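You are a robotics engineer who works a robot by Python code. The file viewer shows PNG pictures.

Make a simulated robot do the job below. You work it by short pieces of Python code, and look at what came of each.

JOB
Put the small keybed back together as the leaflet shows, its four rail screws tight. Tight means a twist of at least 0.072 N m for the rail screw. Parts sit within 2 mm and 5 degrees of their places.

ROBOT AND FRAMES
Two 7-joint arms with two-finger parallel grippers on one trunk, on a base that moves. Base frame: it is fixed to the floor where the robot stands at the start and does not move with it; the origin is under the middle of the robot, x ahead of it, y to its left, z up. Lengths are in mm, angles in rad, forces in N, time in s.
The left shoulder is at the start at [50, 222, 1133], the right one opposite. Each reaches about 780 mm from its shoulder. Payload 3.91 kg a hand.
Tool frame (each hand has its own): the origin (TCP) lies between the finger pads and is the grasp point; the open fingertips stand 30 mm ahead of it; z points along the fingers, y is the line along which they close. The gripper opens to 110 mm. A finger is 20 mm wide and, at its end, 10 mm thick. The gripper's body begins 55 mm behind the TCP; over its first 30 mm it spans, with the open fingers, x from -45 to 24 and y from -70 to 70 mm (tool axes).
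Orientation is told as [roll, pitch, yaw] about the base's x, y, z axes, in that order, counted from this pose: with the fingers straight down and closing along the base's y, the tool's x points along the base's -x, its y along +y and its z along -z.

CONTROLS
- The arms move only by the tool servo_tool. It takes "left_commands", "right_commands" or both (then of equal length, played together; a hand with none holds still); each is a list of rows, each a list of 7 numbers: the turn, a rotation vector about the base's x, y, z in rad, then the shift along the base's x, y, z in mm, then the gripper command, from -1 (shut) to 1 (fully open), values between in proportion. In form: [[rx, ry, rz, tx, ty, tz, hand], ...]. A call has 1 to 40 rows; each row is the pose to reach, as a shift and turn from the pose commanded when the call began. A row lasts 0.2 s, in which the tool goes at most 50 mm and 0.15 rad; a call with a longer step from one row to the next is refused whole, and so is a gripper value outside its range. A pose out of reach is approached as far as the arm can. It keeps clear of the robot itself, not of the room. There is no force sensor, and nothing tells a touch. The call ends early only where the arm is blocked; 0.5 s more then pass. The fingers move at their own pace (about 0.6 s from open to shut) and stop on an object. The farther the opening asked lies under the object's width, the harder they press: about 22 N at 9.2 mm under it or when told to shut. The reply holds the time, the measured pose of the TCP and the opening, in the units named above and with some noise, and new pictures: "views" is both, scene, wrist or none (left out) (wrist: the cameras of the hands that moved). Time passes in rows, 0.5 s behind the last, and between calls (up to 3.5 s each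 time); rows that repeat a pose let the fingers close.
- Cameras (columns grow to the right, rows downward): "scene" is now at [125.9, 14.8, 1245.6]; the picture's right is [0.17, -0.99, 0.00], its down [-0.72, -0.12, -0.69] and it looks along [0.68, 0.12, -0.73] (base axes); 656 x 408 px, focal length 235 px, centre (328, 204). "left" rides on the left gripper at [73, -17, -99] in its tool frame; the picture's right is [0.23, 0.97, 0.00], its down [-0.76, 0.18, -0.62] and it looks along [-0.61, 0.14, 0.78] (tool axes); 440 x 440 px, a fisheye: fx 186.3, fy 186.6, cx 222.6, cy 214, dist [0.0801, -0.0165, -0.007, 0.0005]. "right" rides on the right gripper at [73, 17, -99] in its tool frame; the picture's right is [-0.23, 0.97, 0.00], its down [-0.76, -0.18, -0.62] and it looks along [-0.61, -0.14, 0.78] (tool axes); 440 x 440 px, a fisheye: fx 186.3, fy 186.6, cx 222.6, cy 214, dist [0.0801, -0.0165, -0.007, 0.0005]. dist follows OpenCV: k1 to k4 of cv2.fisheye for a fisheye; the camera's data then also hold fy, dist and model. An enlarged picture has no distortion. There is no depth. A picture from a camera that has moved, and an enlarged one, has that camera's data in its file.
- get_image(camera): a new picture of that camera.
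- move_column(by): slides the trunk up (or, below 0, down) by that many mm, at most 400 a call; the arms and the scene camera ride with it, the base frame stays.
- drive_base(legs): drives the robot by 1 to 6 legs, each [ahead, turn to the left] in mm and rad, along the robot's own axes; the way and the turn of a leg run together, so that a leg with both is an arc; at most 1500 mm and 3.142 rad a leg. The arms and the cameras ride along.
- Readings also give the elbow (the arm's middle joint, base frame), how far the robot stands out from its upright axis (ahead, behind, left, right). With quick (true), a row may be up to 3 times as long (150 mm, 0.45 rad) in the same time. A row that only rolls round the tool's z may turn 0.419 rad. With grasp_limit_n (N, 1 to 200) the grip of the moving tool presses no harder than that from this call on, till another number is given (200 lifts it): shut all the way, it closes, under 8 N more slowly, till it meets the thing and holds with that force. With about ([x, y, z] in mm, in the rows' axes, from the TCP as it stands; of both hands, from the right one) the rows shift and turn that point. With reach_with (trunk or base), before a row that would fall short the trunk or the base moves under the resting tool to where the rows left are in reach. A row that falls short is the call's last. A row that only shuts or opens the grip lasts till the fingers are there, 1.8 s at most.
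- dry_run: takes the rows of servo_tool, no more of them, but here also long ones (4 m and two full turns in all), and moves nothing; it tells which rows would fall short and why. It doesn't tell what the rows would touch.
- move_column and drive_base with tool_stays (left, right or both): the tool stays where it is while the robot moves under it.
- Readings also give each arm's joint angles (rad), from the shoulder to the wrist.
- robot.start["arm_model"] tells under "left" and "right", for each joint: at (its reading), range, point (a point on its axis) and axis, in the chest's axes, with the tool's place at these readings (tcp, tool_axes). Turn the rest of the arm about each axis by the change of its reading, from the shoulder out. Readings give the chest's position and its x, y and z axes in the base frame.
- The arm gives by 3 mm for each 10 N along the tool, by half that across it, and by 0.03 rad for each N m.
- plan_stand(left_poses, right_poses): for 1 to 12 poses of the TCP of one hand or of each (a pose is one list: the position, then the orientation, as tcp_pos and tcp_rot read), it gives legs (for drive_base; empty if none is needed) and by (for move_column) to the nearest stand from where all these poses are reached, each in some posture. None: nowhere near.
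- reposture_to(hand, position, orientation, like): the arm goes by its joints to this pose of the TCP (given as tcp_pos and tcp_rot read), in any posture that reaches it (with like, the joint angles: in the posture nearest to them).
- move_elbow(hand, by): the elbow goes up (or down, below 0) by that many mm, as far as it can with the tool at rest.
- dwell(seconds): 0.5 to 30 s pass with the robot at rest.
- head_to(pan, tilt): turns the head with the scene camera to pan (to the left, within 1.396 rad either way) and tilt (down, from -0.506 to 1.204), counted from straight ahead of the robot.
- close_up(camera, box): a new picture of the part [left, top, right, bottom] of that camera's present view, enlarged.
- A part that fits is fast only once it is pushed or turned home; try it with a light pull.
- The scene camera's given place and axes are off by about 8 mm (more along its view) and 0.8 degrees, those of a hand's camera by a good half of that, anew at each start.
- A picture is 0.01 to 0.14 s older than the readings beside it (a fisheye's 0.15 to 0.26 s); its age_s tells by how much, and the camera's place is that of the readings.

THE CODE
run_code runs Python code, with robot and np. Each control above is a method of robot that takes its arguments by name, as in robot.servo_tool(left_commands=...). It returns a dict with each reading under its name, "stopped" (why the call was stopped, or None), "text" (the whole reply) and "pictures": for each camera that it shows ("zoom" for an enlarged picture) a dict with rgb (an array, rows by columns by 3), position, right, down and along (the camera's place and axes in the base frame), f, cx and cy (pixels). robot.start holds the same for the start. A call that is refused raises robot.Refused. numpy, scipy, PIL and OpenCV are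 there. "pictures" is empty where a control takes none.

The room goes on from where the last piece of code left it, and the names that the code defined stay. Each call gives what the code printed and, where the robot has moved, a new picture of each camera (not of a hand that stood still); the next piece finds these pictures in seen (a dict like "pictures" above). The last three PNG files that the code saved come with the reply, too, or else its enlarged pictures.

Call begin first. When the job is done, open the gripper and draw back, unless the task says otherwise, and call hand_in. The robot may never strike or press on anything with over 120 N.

Request:
begin()

```text
The code runs in /workdir/runs/start0.
time_s: 0.0
left_tcp_pos: [402.4, 32.2, 1133.1]
left_tcp_rot: [0.0, -0.002, 0.002]
left_width: 110.0
left_joint angles: [2.012, 0.323, -1.503, 1.567, -1.147, 1.77, -1.838]
left_elbow: [310.4, 298.3, 1256.8]
right_tcp_pos: [365.7, -286.3, 1063.0]
right_tcp_rot: [0.001, 0.001, 0.001]
right_width: 110.0
right_joint angles: [-0.398, 2.194, 0.553, 2.025, -1.025, 1.391, -2.442]
right_elbow: [133.8, -458.6, 1295.5]
trunk travel left (down, up): [-375.0, 107.0]
robot x, y, heading: [-0.7, -1.1, 0.0]
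stands out: [448.0, 293.0, 356.0, 532.0]
chest position: [1.0, -0.5, 1133.2]
chest axes: [[1.0, 0.0, 0.0], [0.0, 1.0, 0.0], [0.0, 0.0, 1.0]]
head pan, tilt: [0.171, 0.813]
at 0 s; pictures: scene, right, left
```

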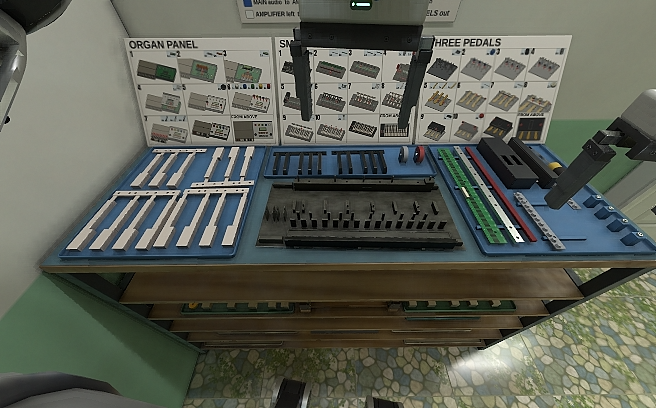

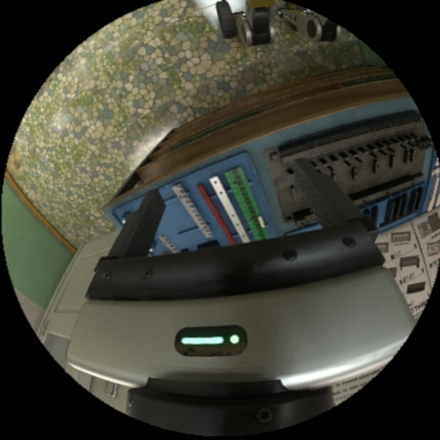

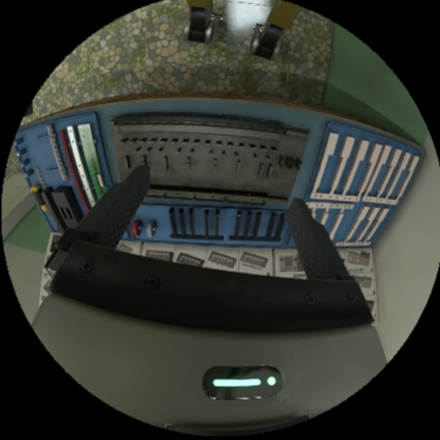

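```python
print(robot.start.keys())
print(robot.start['text'] if 'text' in robot.start else '')
print(robot.start['arm_model'])
r=robot.close_up(camera='scene', box=[270,30,430,150])
print(r['text'])
r=robot.close_up(camera='scene', box=[250,140,480,260])
r=robot.close_up(camera='scene', box=[430,130,656,260])
```

```text
dict_keys(['stopped', 'text', 'time_s', 'left_tcp_pos', 'left_tcp_rot', 'left_width', 'left_joint angles', 'left_elbow', 'right_tcp_pos', 'right_tcp_rot', 'right_width', 'right_joint angles', 'right_elbow', 'trunk travel left (down, up)', 'robot x, y, heading', 'stands out', 'chest position', 'chest axes', 'head pan, tilt', 'pictures', 'arm_model'])
time_s: 0.0
left_tcp_pos: [402.4, 32.2, 1133.1]
left_tcp_rot: [0.0, -0.002, 0.002]
left_width: 110.0
left_joint angles: [2.012, 0.323, -1.503, 1.567, -1.147, 1.77, -1.838]
left_elbow: [310.4, 298.3, 1256.8]
right_tcp_pos: [365.7, -286.3, 1063.0]
right_tcp_rot: [0.001, 0.001, 0.001]
right_width: 110.0
right_joint angles: [-0.398, 2.194, 0.553, 2.025, -1.025, 1.391, -2.442]
right_elbow: [133.8, -458.6, 1295.5]
trunk travel left (down, up): [-375.0, 107.0]
robot x, y, heading: [-0.7, -1.1, 0.0]
stands out: [448.0, 293.0, 356.0, 532.0]
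chest position: [1.0, -0.5, 1133.2]
chest axes: [[1.0, 0.0, 0.0], [0.0, 1.0, 0.0], [0.0, 0.0, 1.0]]
head pan, tilt: [0.171, 0.813]
{'left': {'at': [2.01202, 0.32306, -1.50203, 1.56678, -1.14616, 1.77046, -1.83801], 'range': [[-1.15192, 2.96706], [-0.40143, 2.56563], [-2.56563, 2.56563], [0.03491, 2.51327], [-2.86234, 2.86234], [-2.00713, 2.00713], [-3.00197, 3.00197]], 'point': [[50.0, 157.8, 0.0], [50.0, 222.2, 0.0], [126.6, 250.6, 36.2], [310.3, 297.8, 124.5], [351.4, 217.2, 150.9], [402.5, 32.1, 189.9], [402.5, 32.1, 134.9]], 'axis': [[0.0, -1.0, 0.0], [-0.427, 0.0, 0.9042], [-0.8574, -0.3175, -0.4049], [0.4458, -0.0652, -0.8928], [-0.2605, 0.9447, -0.1991], [0.964, 0.2659, 0.0004], [-0.0006, 0.0006, 1.0]], 'slides': [False, False, False, False, False, False, False], 'tcp': [402.6, 32.0, -0.1], 'tool_axes': [[-1.0, -0.0019, -0.0006], [-0.0019, 1.0, -0.0006], [0.0006, -0.0006, -1.0]]}, 'right': {'at': [-0.39881, 2.19458, 0.55414, 2.02528, -1.02433, 1.39033, -2.44259], 'range': [[-1.15192, 2.96706], [-0.40143, 2.56563], [-2.56563, 2.56563], [0.03491, 2.51327], [-2.86234, 2.86234], [-2.00713, 2.00713], [-3.00197, 3.00197]], 'point': [[50.0, -157.8, 0.0], [50.0, -222.2, 0.0], [70.3, -294.7, 48.1], [136.5, -457.6, 161.5], [218.3, -411.2, 155.2], [365.9, -287.4, 120.0], [365.9, -287.4, 65.0]], 'axis': [[0.0, -1.0, 0.0], [-0.9215, 0.0, 0.3883], [0.2268, -0.8116, 0.5383], [-0.2169, 0.4968, 0.8403], [0.7535, 0.6325, -0.1794], [-0.643, 0.7659, -0.0004], [0.0003, -0.0002, -1.0]], 'slides': [False, False, False, False, False, False, False], 'tcp': [366.0, -287.4, -70.0], 'tool_axes': [[-1.0, 0.0006, -0.0003], [0.0006, 1.0, -0.0002], [0.0003, -0.0002, -1.0]]}}
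3.40 times; it has an f, cx and cy of its own
at 0 s; pictures: 002_zoom.png, 003_zoom.png, 004_zoom.png
```

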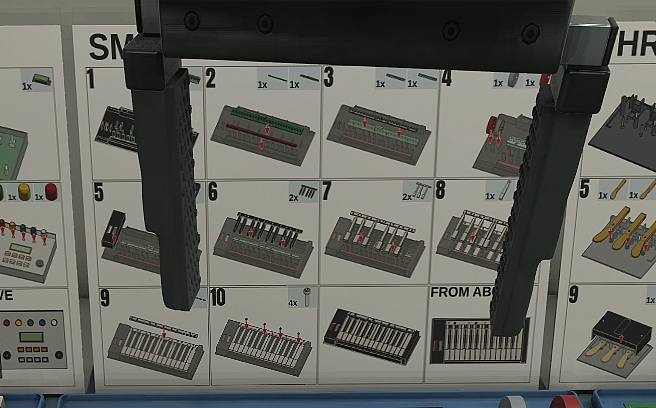

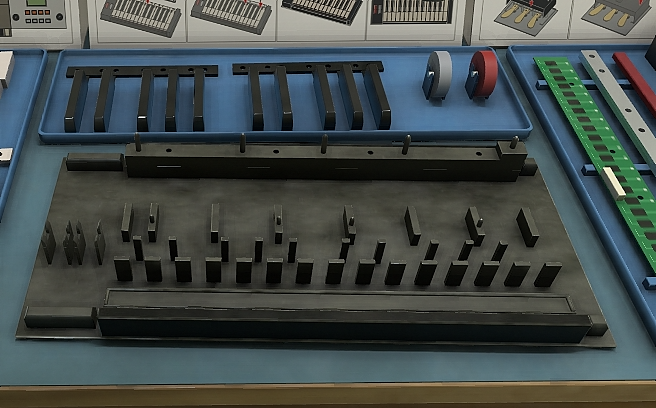

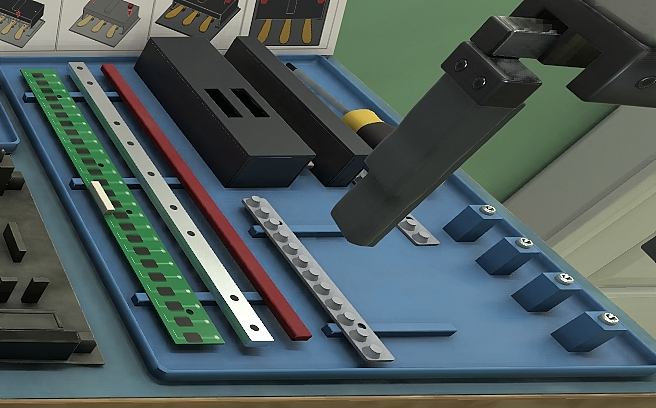

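```python
import cv2, time, os
from PIL import Image
from scipy.spatial.transform import Rotation as Rot
print(os.getcwd())
rows=[[0,0,0,-10*(i+1),40*(i+1),0,1] for i in range(7)]
r=robot.servo_tool(left_commands=rows)
print(r['text'])
def save(img,name):
    Image.fromarray(np.asarray(img).astype(np.uint8)).save(name)
def zoom(cam,box,name=None,up=1):
    r=robot.close_up(camera=cam,box=[int(b) for b in box]); p=r['pictures']['zoom']
    if name:
        im=p['rgb']
        if up!=1: im=cv2.resize(im,None,fx=up,fy=up,interpolation=cv2.INTER_CUBIC)
        save(im,name)
    return p
p=zoom('scene',[270,30,430,150],'a.png',2)
print({k:v for k,v in p.items() if k!='rgb'})
p=zoom('scene',[180,0,480,40],'b.png',1)
```

```text
/workdir/runs/start0
time_s: 1.9
left_tcp_pos: [331.4, 311.9, 1132.8]
left_tcp_rot: [-0.004, -0.001, 0.001]
left_width: 110.0
left_joint angles: [2.096, 1.234, -1.494, 1.997, -1.145, 2.004, -2.276]
left_elbow: [149.7, 495.6, 1196.0]
right_tcp_pos: [365.7, -286.4, 1062.9]
right_tcp_rot: [0.001, 0.001, 0.001]
right_width: 110.0
right_joint angles: [-0.401, 2.194, 0.552, 2.028, -1.028, 1.386, -2.442]
right_elbow: [138.6, -455.1, 1295.0]
left joints allow a turn about the tool's z of: [0.698, -5.411]
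trunk travel left (down, up): [-375.0, 107.0]
robot x, y, heading: [-0.7, -1.1, 0.0]
stands out: [414.0, 293.0, 560.0, 533.0]
chest position: [-0.2, 0.2, 1134.6]
chest axes: [[1.0, -0.0001, -0.0001], [0.0001, 1.0, 0.0002], [0.0001, -0.0002, 1.0]]
head pan, tilt: [0.171, 0.813]
{'position': array([ 126. ,   14.6, 1247. ]), 'right': array([ 1.697e-01, -9.855e-01, -2.000e-04]), 'down': array([-0.7167, -0.1233, -0.6864]), 'along': array([ 0.6764,  0.1167, -0.7272]), 'f': 799.6, 'cx': 253.2, 'cy': 591.6, 'age_s': 0.032}
at 2 s; pictures: scene, left, a.png, b.png
```

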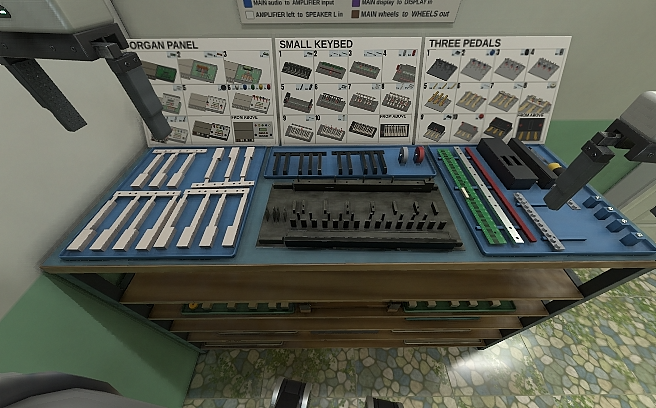

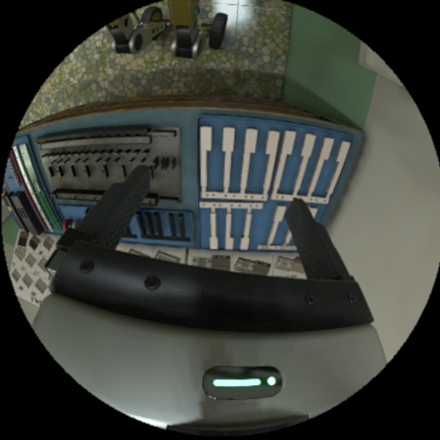

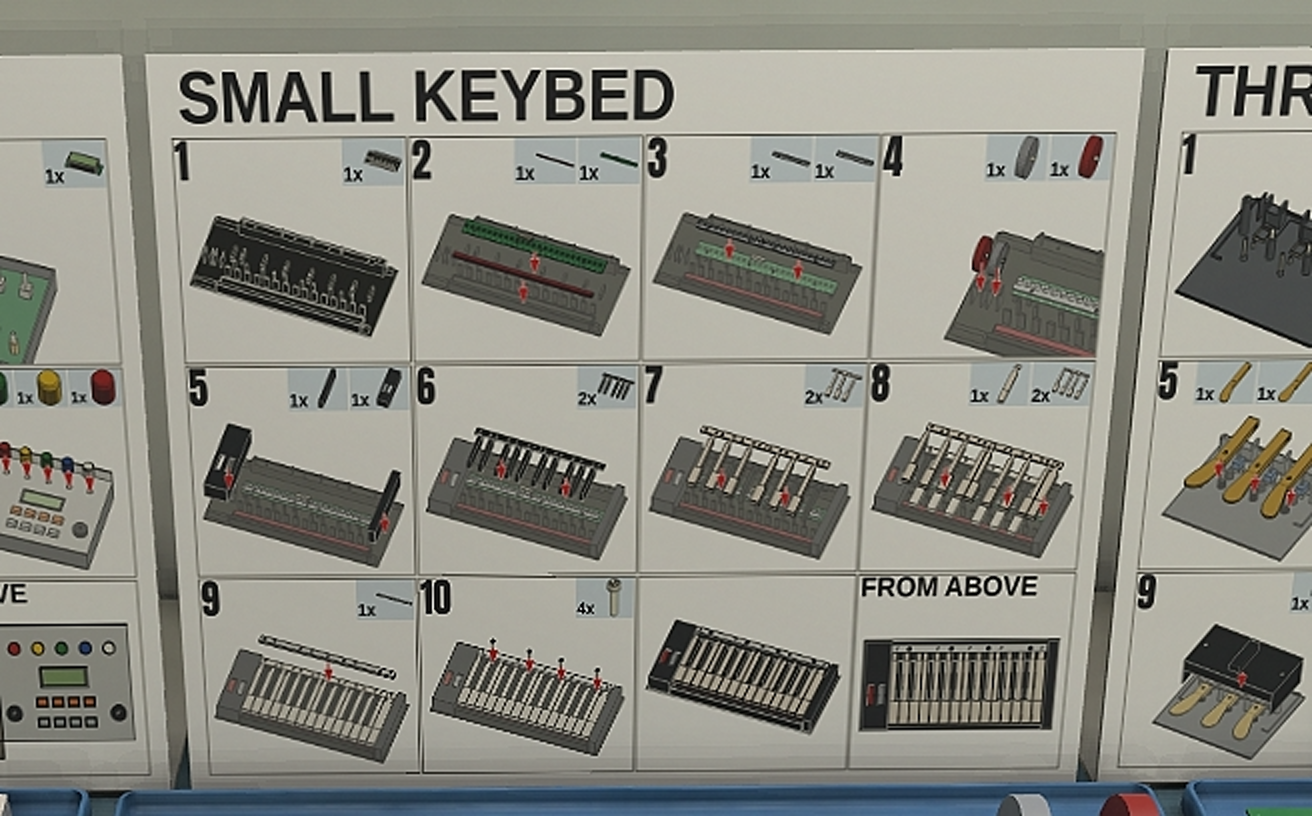

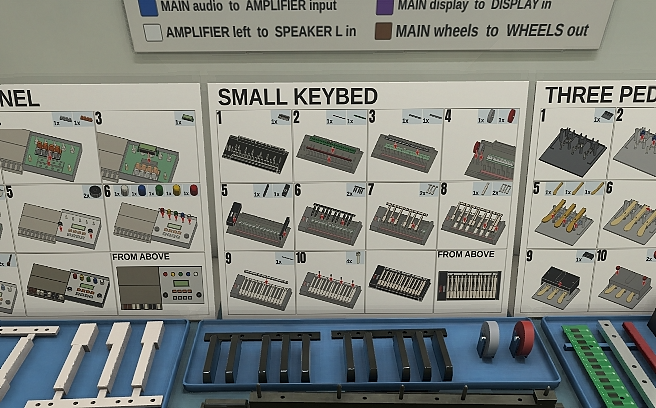

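```python
zoom('scene',[278,45,356,112],'a.png',2.5)
zoom('scene',[345,45,423,112],'b.png',2.5)
zoom('scene',[278,80,356,147],'c.png',2.5)
```

```text
at 2 s; pictures: a.png, b.png, c.png
```

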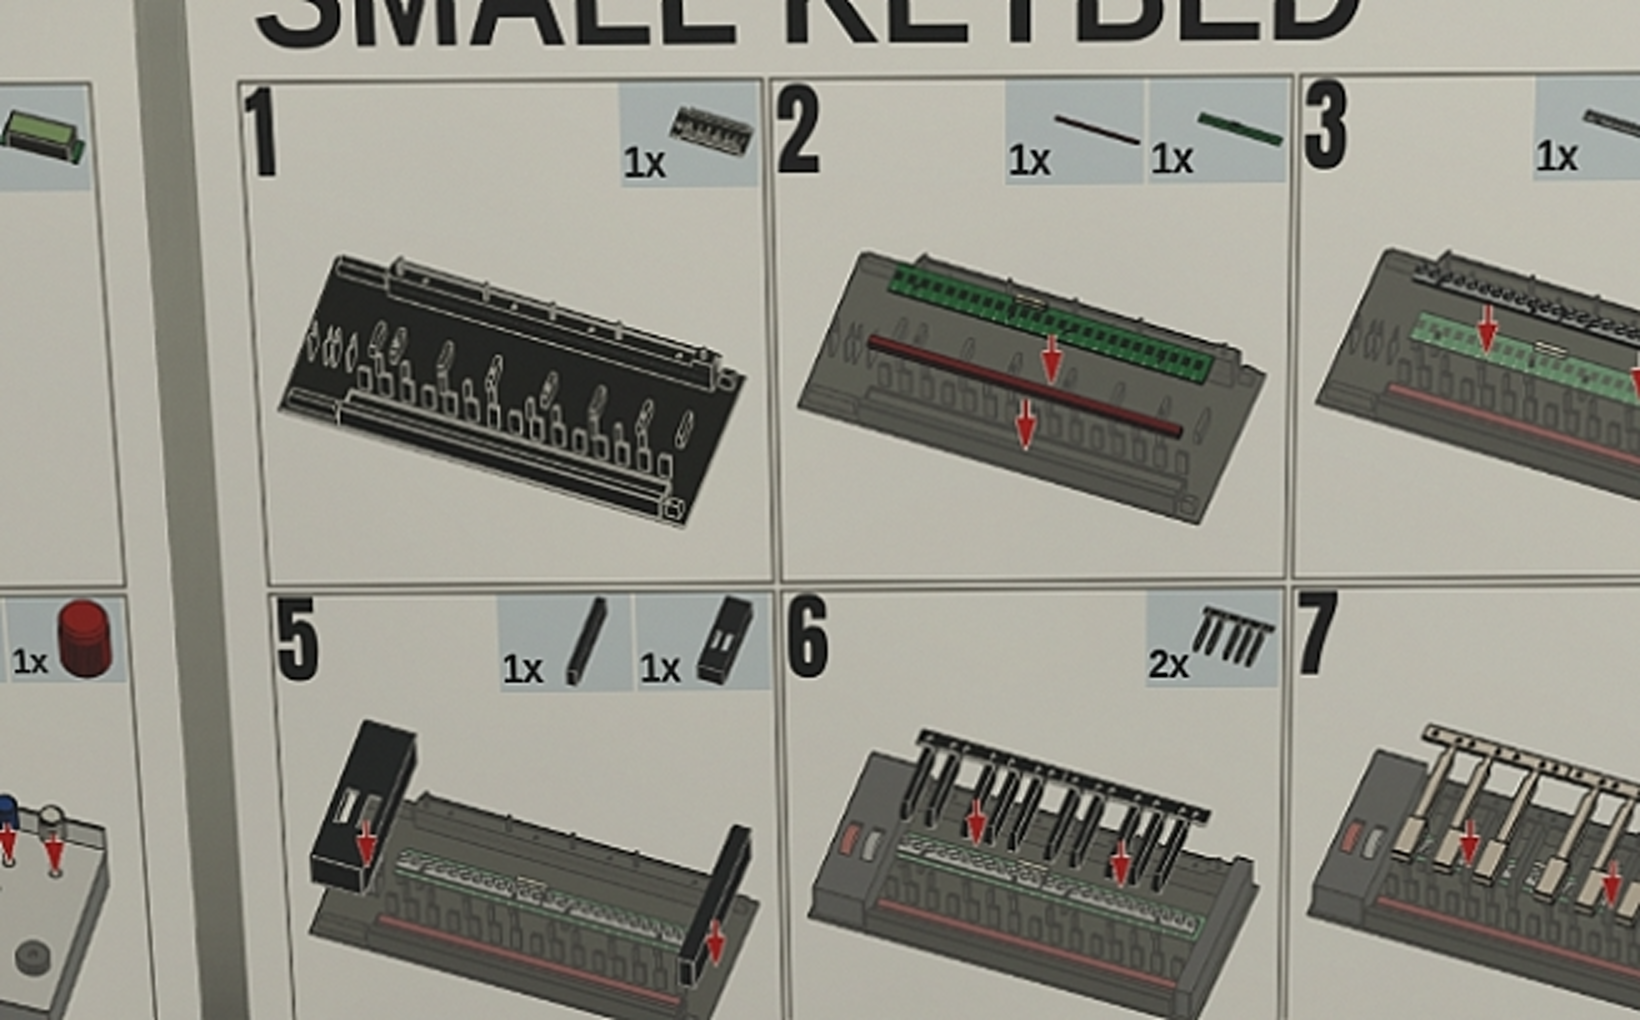

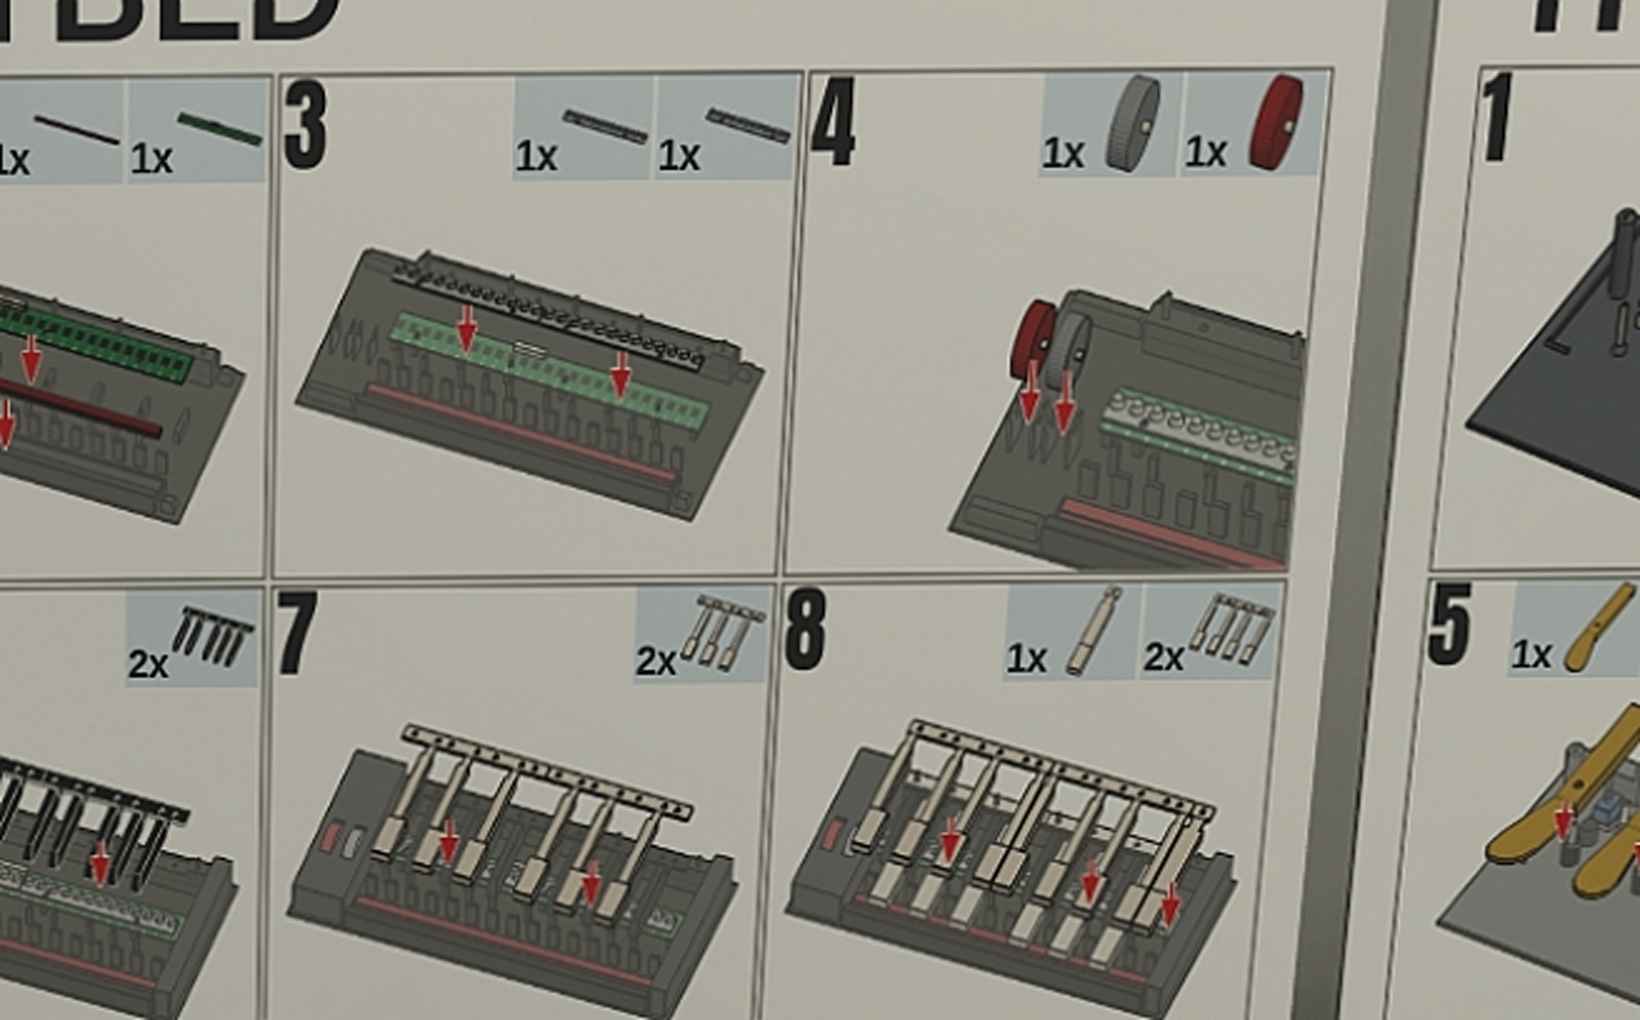

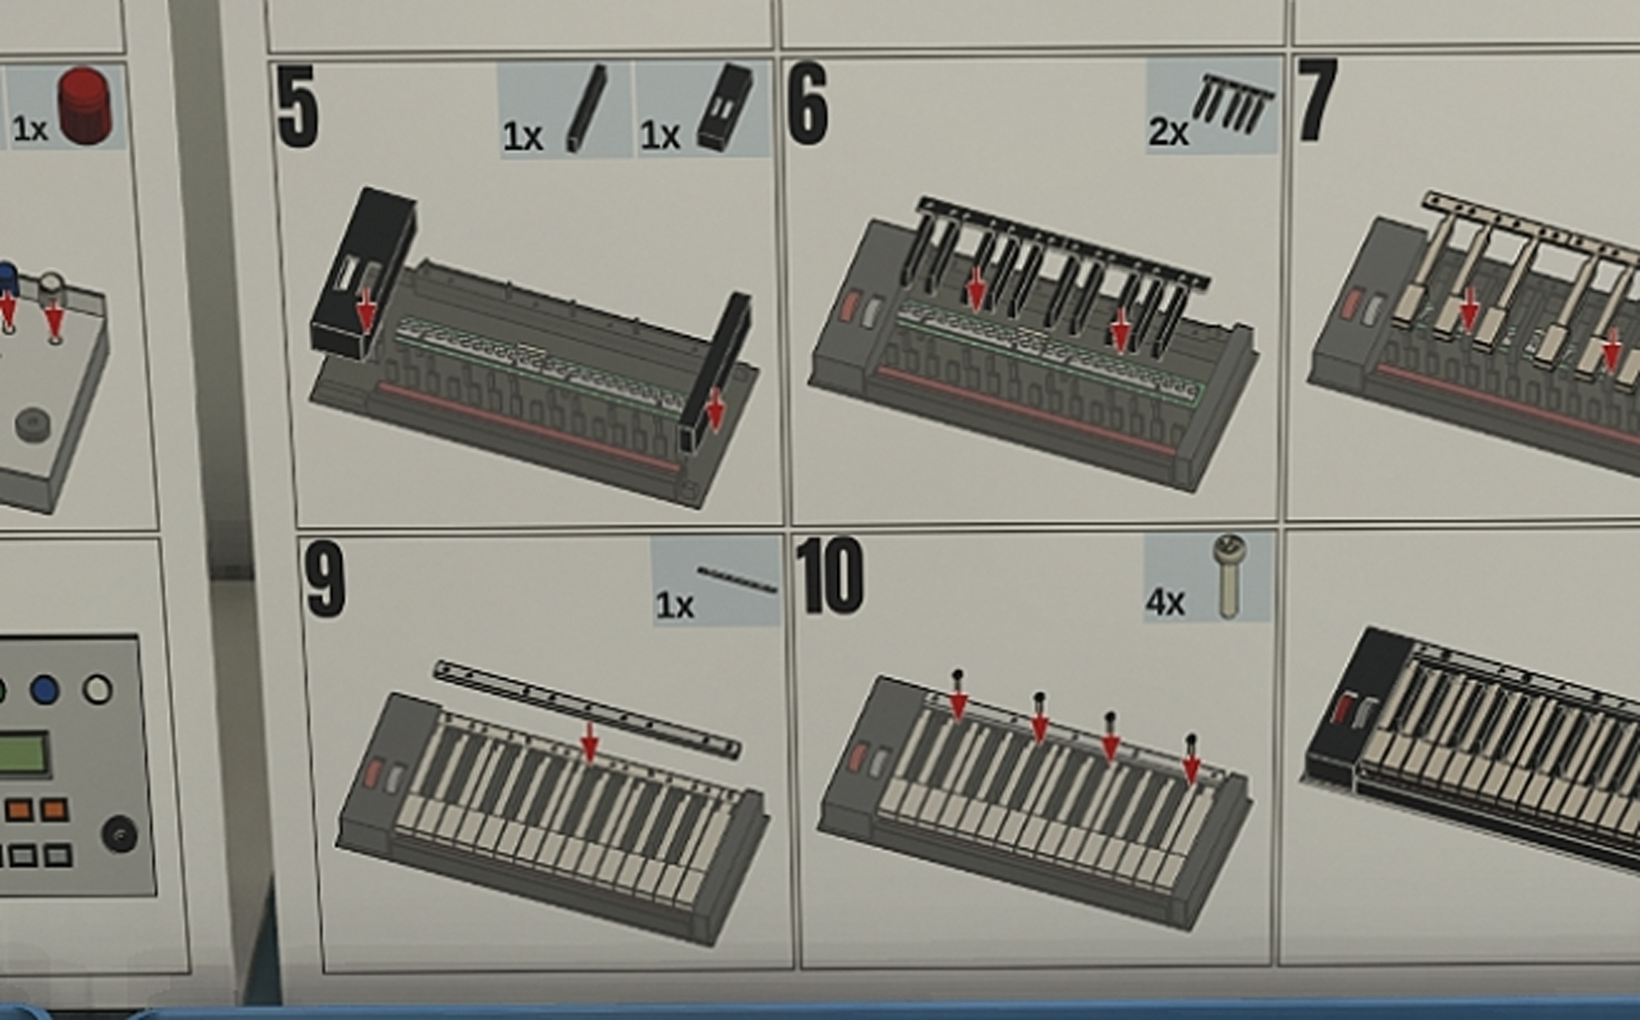

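```python
zoom('scene',[335,100,435,150],'a.png',2)
zoom('scene',[55,140,275,265],'b.png',2)
zoom('scene',[150,260,560,360],'c.png',2)
```

```text
at 2 s; pictures: a.png, b.png, c.png
```

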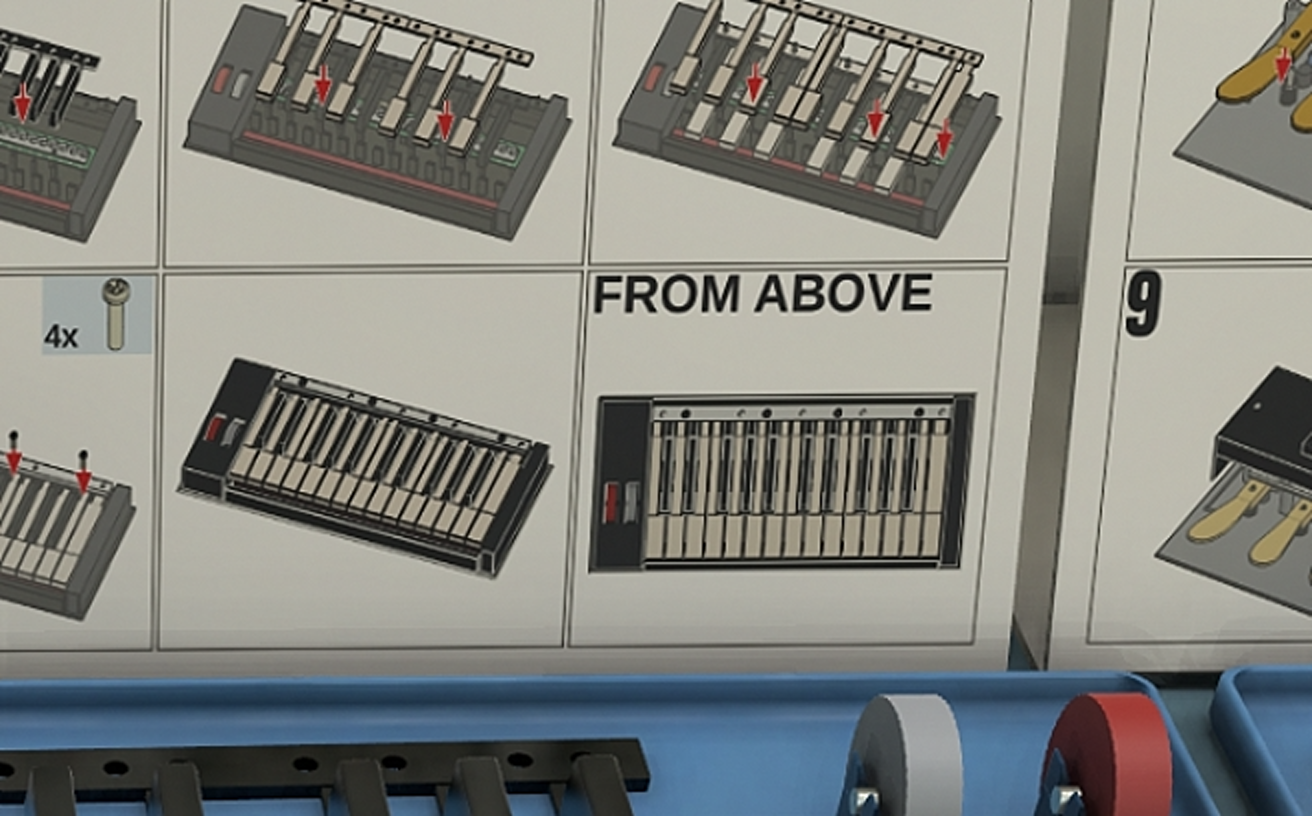

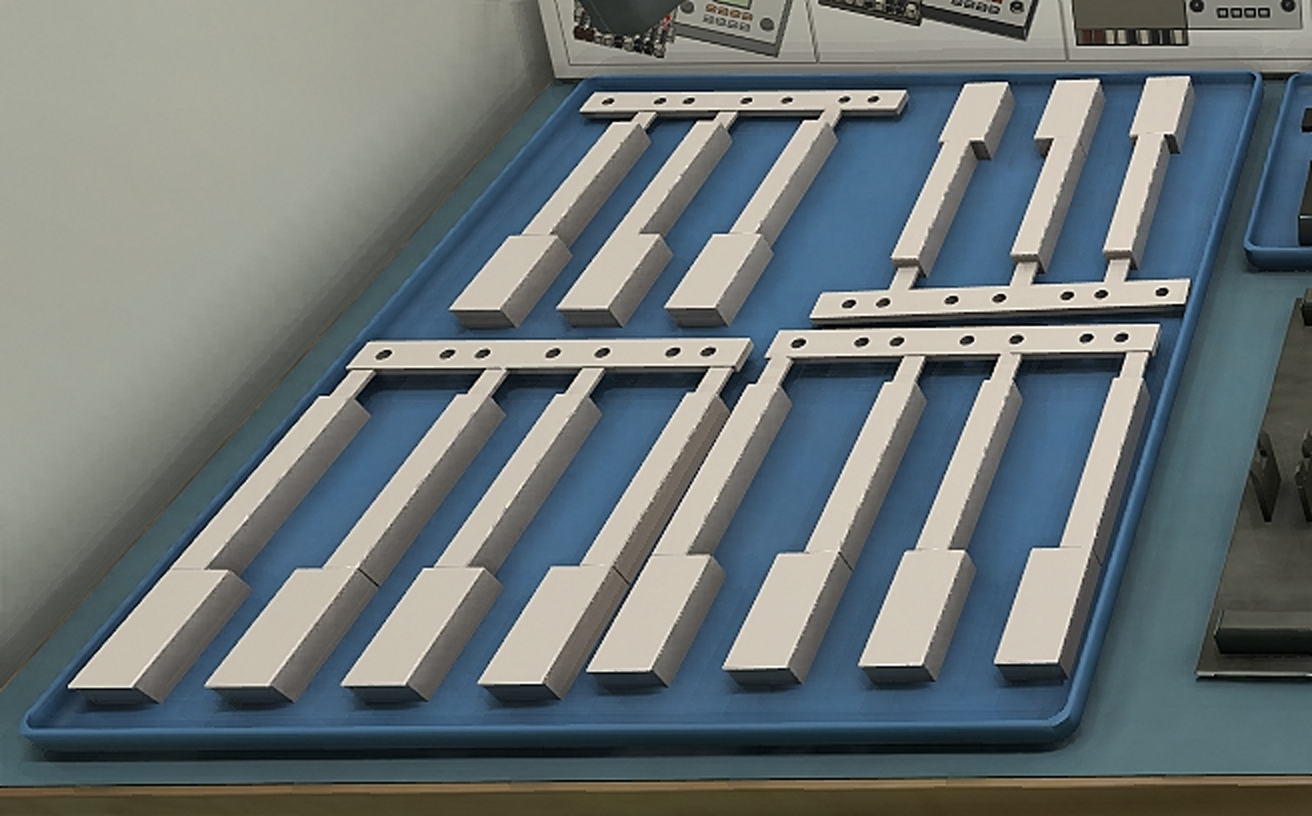

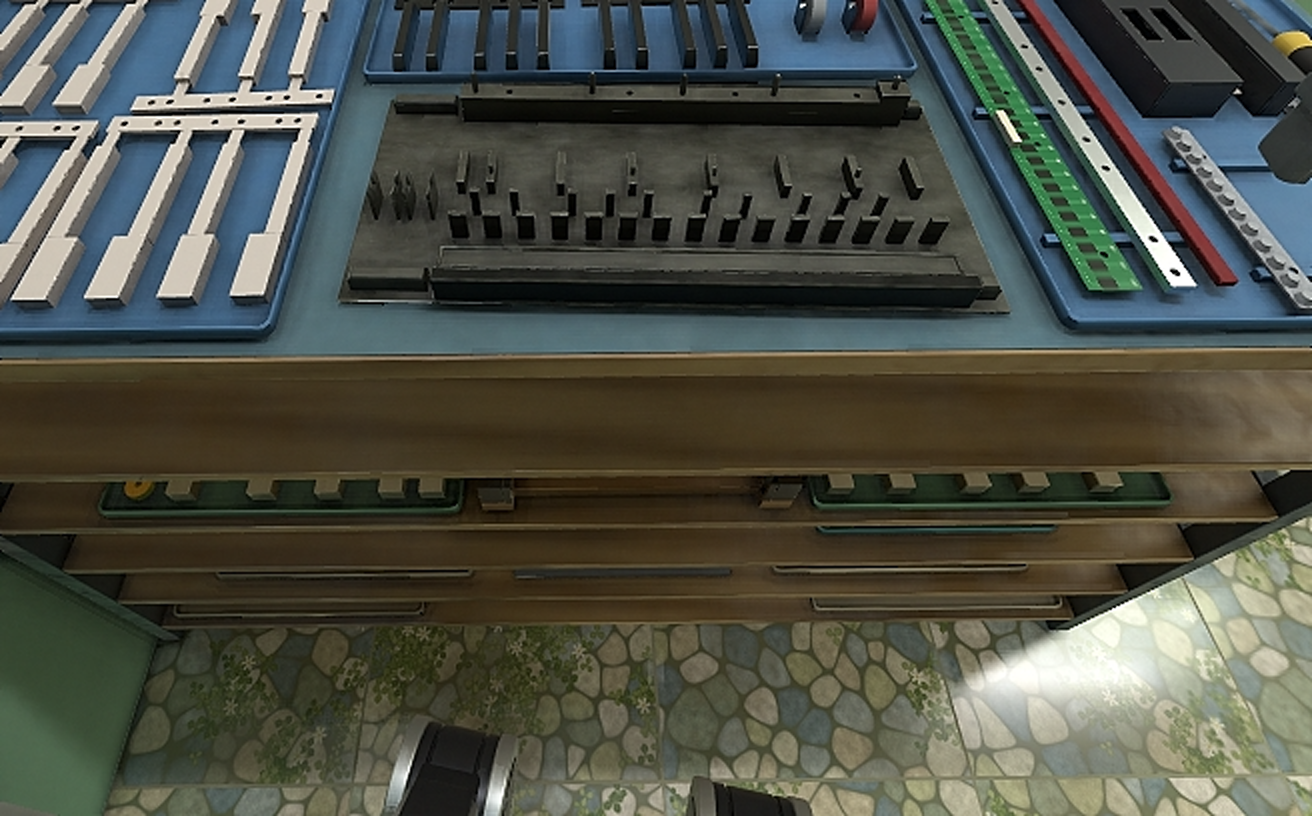

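```python
lib=r'''
import numpy as np, cv2, pickle, time, os
from PIL import Image
from scipy.spatial.transform import Rotation as Rot
np.set_printoptions(precision=3,suppress=True,linewidth=160)
R0=np.diag([-1.,1,-1])
def rpy2R(rpy): return Rot.from_euler('xyz',rpy).as_matrix()@R0
def R2rpy(R): return Rot.from_matrix(R@R0.T).as_euler('xyz')
def rv(v): return Rot.from_rotvec(np.asarray(v,float)).as_matrix()
def Rz(a): return rv([0,0,a])
def Ry(a): return rv([0,a,0])
def Rx(a): return rv([a,0,0])
def logR(R): return Rot.from_matrix(R).as_rotvec()
A=lambda *a: np.array(a,float)
if 'S' not in globals(): S={}
if 'G' not in globals(): G={'left':1.0,'right':1.0}
def upd(r):
    for k,v in r.items():
        if k not in('pictures',): S[k]=v
    if r.get('stopped'): print('STOPPED:',r['stopped'])
    return r
def pose(h): return np.array(S[h+'_tcp_pos'],float), rpy2R(S[h+'_tcp_rot'])
def st(h=None):
    for hh in ([h] if h else ['left','right']):
        print(hh,S[hh+'_tcp_pos'],S[hh+'_tcp_rot'],'w',S[hh+'_width'],'q',S[hh+'_joint angles'],'elb',S[hh+'_elbow'])
def servo(h,rows,**kw):
    rows=[[float(x) for x in r_] for r_ in rows]
    r=robot.servo_tool(**{h+'_commands':rows},**kw); G[h]=rows[-1][6]
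    return upd(r)
def rel(h,d=(0,0,0),w=(0,0,0),g=None,step=40,astep=0.12,hold=0,**kw):
    d=np.array(d,float); w=np.array(w,float); g=G[h] if g is None else g
    n=int(max(1,np.ceil(np.linalg.norm(d)/step),np.ceil(np.linalg.norm(w)/astep)))
    k=int(np.ceil((n+hold)/40)); 
    if k>1:
        k=int(np.ceil(n/(40-hold)))
        for i in range(k):
            r=rel(h,d/k,w/k,g,step,astep,hold if i==k-1 else 0,**kw)
            if r.get('stopped'): break
        return r
    rows=[list(w*(i+1)/n)+list(d*(i+1)/n)+[g] for i in range(n)]
    rows+= [rows[-1]]*hold
    return servo(h,rows,**kw)
def goto(h,p=None,R=None,g=None,step=40,fix=0,**kw):
    for i in range(1+fix):
        p0,R_=pose(h)
        d=np.zeros(3) if p is None else np.array(p,float)-p0
        w=np.zeros(3) if R is None else logR(R@R_.T)
        if i>0 and np.abs(d).max()<0.2 and np.abs(w).max()<0.0015: break
        r=rel(h,d,w,g,step,**kw)
        if r.get('stopped'): break
    return r
def gw(width): return float(np.clip(width/55.-1,-1,1))
def grip(h,width,n=2,**kw): return servo(h,[[0,0,0,0,0,0,gw(width)]]*n,**kw)
def save(img,name): Image.fromarray(np.asarray(img).astype(np.uint8)).save(name)
def zoom(cam,box,name=None,up=1):
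    r=robot.close_up(camera=cam,box=[int(round(b)) for b in box]); p=dict(r['pictures']['zoom'])
    p['cam']=cam; p['S']={k:v for k,v in S.items() if k not in('text','arm_model')}
    if name:
        im=p['rgb']
        if up!=1: im=cv2.resize(im,None,fx=up,fy=up,interpolation=cv2.INTER_CUBIC)
        save(im,name)
    return p
def snap(cam):
    r=robot.get_image(camera=cam); p=dict(r['pictures'][cam]); p['cam']=cam
    p['S']={k:v for k,v in S.items() if k not in('text','arm_model')}
    return p
'''
open('/workdir/lib.py','w').write(lib); exec(lib)
upd(robot.dwell(seconds=0.5))
r=rel('right',[-110,-60,60])
st()
r=robot.get_image(camera='right'); print(r['text']); print({k:v for k,v in r['pictures']['right'].items() if k!='rgb'})
zoom('scene',[430,120,656,270],'a.png',2);
```

```text
left [331.5, 311.9, 1132.8] [-0.002, 0.0, 0.002] w 110.0 q [2.096, 1.23, -1.492, 1.993, -1.145, 2.005, -2.272] elb [151.6, 496.1, 1195.2]
right [256.2, -346.5, 1123.6] [0.001, -0.003, -0.001] w 110.0 q [0.281, 1.744, 0.358, 2.206, -1.023, 1.953, -2.389] elb [51.4, -514.0, 1194.6]
taken
{'position': array([ 182.3, -330.1, 1221.4]), 'right': array([0.227, 0.974, 0.003]), 'down': array([ 0.759, -0.179,  0.626]), 'along': array([ 0.61, -0.14, -0.78]), 'f': 186.3, 'cx': 222.6, 'cy': 214.0, 'fy': 186.6, 'dist': array([ 0.08 , -0.017, -0.007,  0.001]), 'model': 'fisheye', 'age_s': 0.243}
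at 4 s; pictures: scene, right, a.png
```

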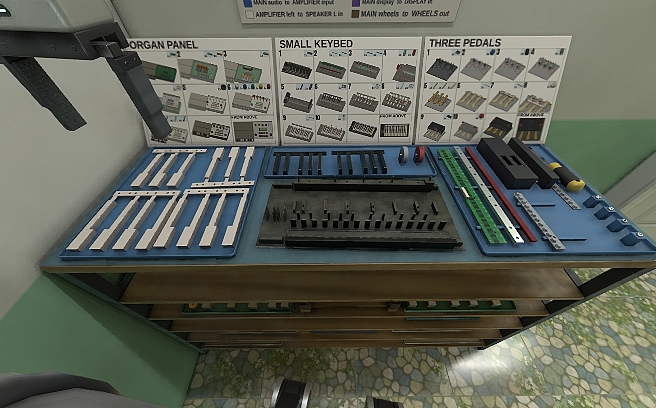

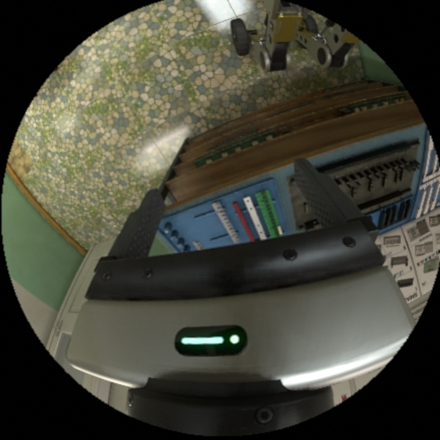

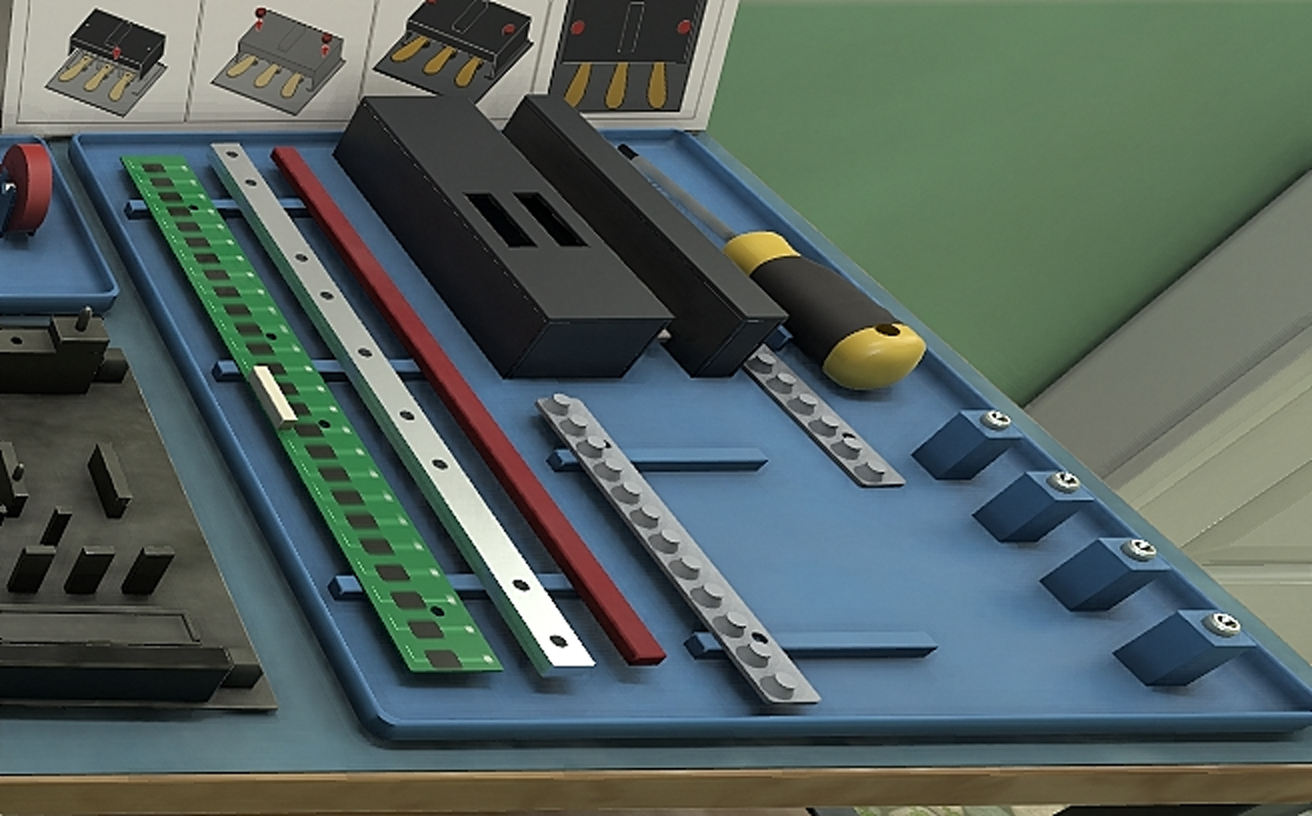

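```python
lib2=r'''
def camR(p): 
    M=np.stack([p['right'],p['down'],p['along']],1); u,s,v=np.linalg.svd(M); return u@v
KD=[0.0801,-0.0165,-0.007,0.0005]
def cam_pose(p): return np.array(p['position'],float),camR(p)
def ray_c(p,uv):
    uv=np.asarray(uv,float)
    x=(uv[...,0]-p['cx'])/p['f']; y=(uv[...,1]-p['cy'])/p.get('fy',p['f'])
    if p.get('model')=='fisheye':
        td=np.hypot(x,y)+1e-12; t=td.copy()
        for i in range(12):
            t2=t*t; t=t-(t*(1+t2*(KD[0]+t2*(KD[1]+t2*(KD[2]+t2*KD[3]))))-td)/(1+t2*(3*KD[0]+t2*(5*KD[1]+t2*(7*KD[2]+t2*9*KD[3]))))
        d=np.stack([np.sin(t)*x/td,np.sin(t)*y/td,np.cos(t)],-1)
    else:
        d=np.stack([x,y,np.ones_like(x)],-1); d/=np.linalg.norm(d,axis=-1,keepdims=True)
    return d
def proj_c(p,X):
    if p.get('model')=='fisheye':
        r=np.hypot(X[...,0],X[...,1])+1e-12; t=np.arctan2(r,X[...,2]); t2=t*t
        td=t*(1+t2*(KD[0]+t2*(KD[1]+t2*(KD[2]+t2*KD[3]))))
        return np.stack([p['f']*td*X[...,0]/r+p['cx'],p['fy']*td*X[...,1]/r+p['cy']],-1)
    return np.stack([p['f']*X[...,0]/X[...,2]+p['cx'],p['f']*X[...,1]/X[...,2]+p['cy']],-1)
def ray(p,uv):
    o,R=cam_pose(p); return o,ray_c(p,uv)@R.T
def proj(p,X):
    o,R=cam_pose(p); return proj_c(p,(np.asarray(X,float)-o)@R)
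def onz(p,uv,z):
    o,d=ray(p,uv); return o+d*((z-o[2])/d[...,2])[...,None]
def tri(obs):
    M=np.zeros((3,3));b=np.zeros(3); rs=[]
    for p,uv in obs:
        o,d=ray(p,uv); P=np.eye(3)-np.outer(d,d); M+=P; b+=P@o; rs.append((P,o))
    X=np.linalg.solve(M,b); return X,[round(float(np.linalg.norm(P@(X-o))),2) for P,o in rs]
'''
open('/workdir/lib2.py','w').write(lib2); exec(lib2)
ps=snap('scene'); pl=snap('left')
print(tri([(ps,(256,246)),(pl,(181,127))]))
for uv in [(256,246),(464,250),(273,184),(437,183),(40,268),(656,260),(150,147),(540,145),(632,233)]:
    print(uv,onz(ps,uv,880))
p=zoom('left',[40,100,200,260],'a.png',2); print({k:v for k,v in p.items() if k not in('rgb','S')},p['rgb'].shape)
print({k:v for k,v in pl.items() if k not in('rgb','S')})
```

```text
(array([373.475, 220.844, 809.536]), [7.54, 7.54])
(256, 246) [339.992 185.687 880.   ]
(464, 250) [ 395.808 -188.089  880.   ]
(273, 184) [508.065 210.721 880.   ]
(437, 183) [ 576.595 -166.101  880.   ]
(40, 268) [235.557 531.743 880.   ]
(656, 260) [ 431.488 -514.468  880.   ]
(150, 147) [597.208 597.679 880.   ]
(540, 145) [ 792.164 -473.919  880.   ]
(632, 233) [ 490.435 -514.075  880.   ]
{'position': array([ 258.1,  294.6, 1232.8]), 'right': array([-0.231,  0.973, -0.001]), 'down': array([0.761, 0.181, 0.623]), 'along': array([ 0.606,  0.143, -0.782]), 'f': 293.8, 'cx': 476.0, 'cy': 317.2, 'age_s': 0.234, 'cam': 'left'} (440, 440, 3)
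{'position': array([ 258.1,  294.6, 1232.8]), 'right': array([-0.231,  0.973, -0.001]), 'down': array([0.761, 0.181, 0.623]), 'along': array([ 0.606,  0.143, -0.782]), 'f': 186.3, 'cx': 222.6, 'cy': 214.0, 'fy': 186.6, 'dist': array([ 0.08 , -0.017, -0.007,  0.001]), 'model': 'fisheye', 'age_s': 0.234, 'cam': 'left'}
at 4 s; pictures: a.png
```

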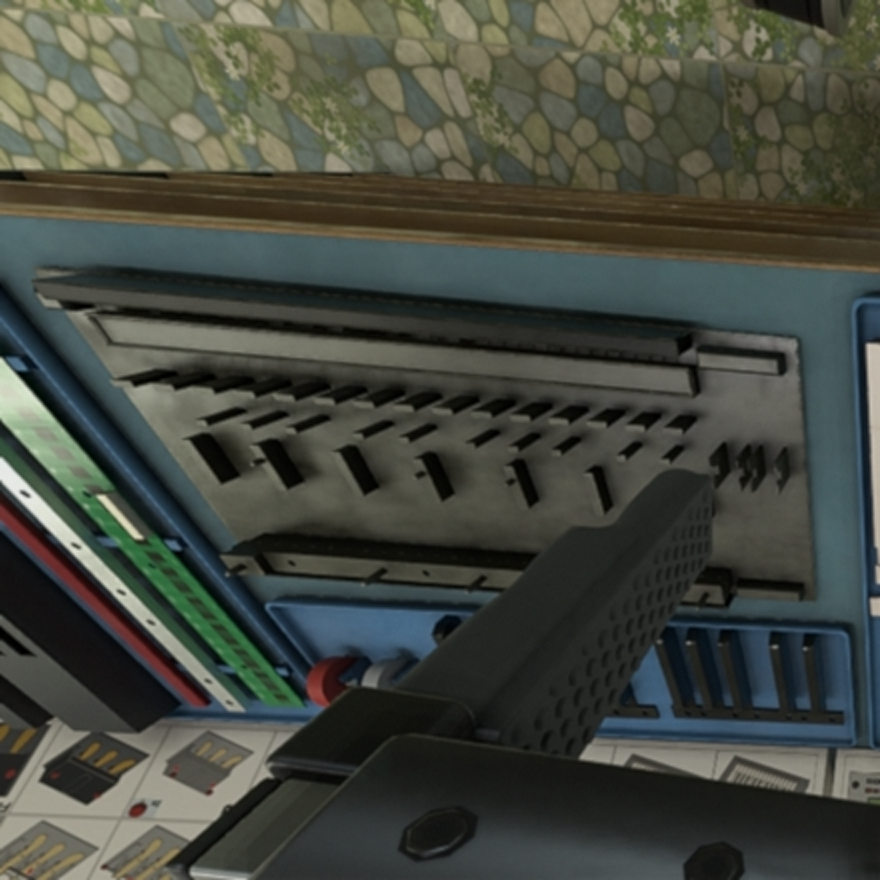

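```python
p1=zoom('scene',[245,170,355,255],'b.png',1.5)
pl1=p
ps2=zoom('scene',[375,170,485,255],'c.png',1.5)
```

```text
at 4 s; pictures: b.png, c.png
```

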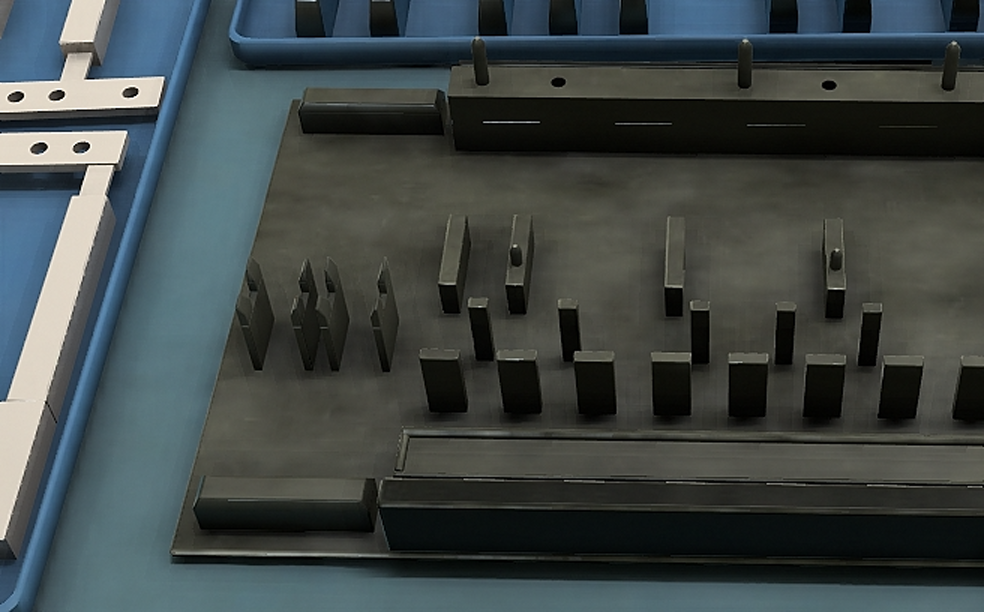

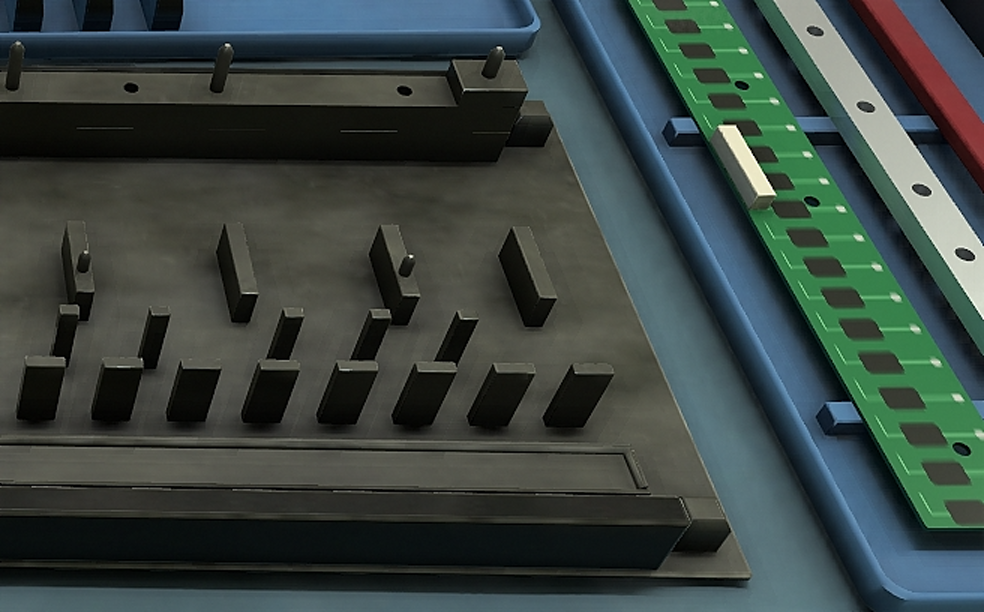

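```python
print(tri([(p1,A(172,553)/1.5),(pl1,A(798,337)/2)]))
print(tri([(ps2,A(749,577)/1.5),(pl1,A(40,268)/2)]))
print(tri([(p1,A(292,101)/1.5),(pl1,A(816,600)/2)]))
print(tri([(ps2,A(498,47)/1.5),(pl1,A(225,572)/2)]))
for z in [850]:
  for uv in [(256,246),(464,250),(273,184),(437,183),(40,268),(656,260),(150,147),(540,145),(632,233)]:
    print(uv,onz(ps,uv,z))
print(onz(ps,(295,380),100),onz(ps,(380,397),100))
```

```text
(array([368.633, 215.599, 819.101]), [4.72, 4.72])
(array([ 428.993, -216.75 ,  831.154]), [2.59, 2.59])
(array([572.668, 246.99 , 816.047]), [1.21, 1.21])
(array([ 595.132, -153.654,  881.705]), [0.67, 0.67])
(256, 246) [357.518 199.674 850.   ]
(464, 250) [ 417.905 -204.714  850.   ]
(273, 184) [539.357 226.759 850.   ]
(437, 183) [ 613.499 -180.925  850.   ]
(40, 268) [244.53  574.073 850.   ]
(656, 260) [ 456.507 -557.824  850.   ]
(150, 147) [635.8   645.409 850.   ]
(540, 145) [ 846.723 -513.953  850.   ]
(632, 233) [ 520.282 -557.398  850.   ]
[233.469 164.929 100.   ] [ 237.871 -165.127  100.   ]
at 4 s; pictures: none, as the robot has not moved
```

```python
r=upd(robot.head_to(pan=0.0,tilt=1.2)); pd_=dict(r['pictures']['scene']); save(cv2.resize(pd_['rgb'],None,fx=2,fy=2),'a.png')
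r=upd(robot.head_to(pan=-1.39,tilt=0.9)); save(r['pictures']['scene']['rgb'],'b.png')
r=upd(robot.head_to(pan=1.39,tilt=0.9)); save(r['pictures']['scene']['rgb'],'c.png')
r=upd(robot.head_to(pan=0.0,tilt=0.9))
print(r['text'])
```

```text
time_s: 11.6
left_tcp_pos: [331.4, 311.8, 1132.8]
left_tcp_rot: [0.0, 0.0, 0.002]
left_width: 110.0
left_joint angles: [2.096, 1.23, -1.492, 1.995, -1.145, 2.005, -2.272]
left_elbow: [154.1, 492.8, 1190.8]
right_tcp_pos: [256.2, -346.6, 1123.6]
right_tcp_rot: [0.0, 0.001, 0.001]
right_width: 110.0
right_joint angles: [0.278, 1.749, 0.358, 2.204, -1.021, 1.951, -2.391]
right_elbow: [51.7, -515.1, 1195.7]
trunk travel left (down, up): [-375.0, 107.0]
robot x, y, heading: [-0.7, -1.1, 0.0]
stands out: [380.0, 293.0, 560.0, 582.0]
chest position: [-0.6, -0.7, 1133.6]
chest axes: [[1.0, 0.0, 0.0], [0.0, 1.0, 0.0], [0.0, 0.0, 1.0]]
head pan, tilt: [0.002, 0.901]
at 12 s; pictures: scene, a.png, b.png, c.png
```

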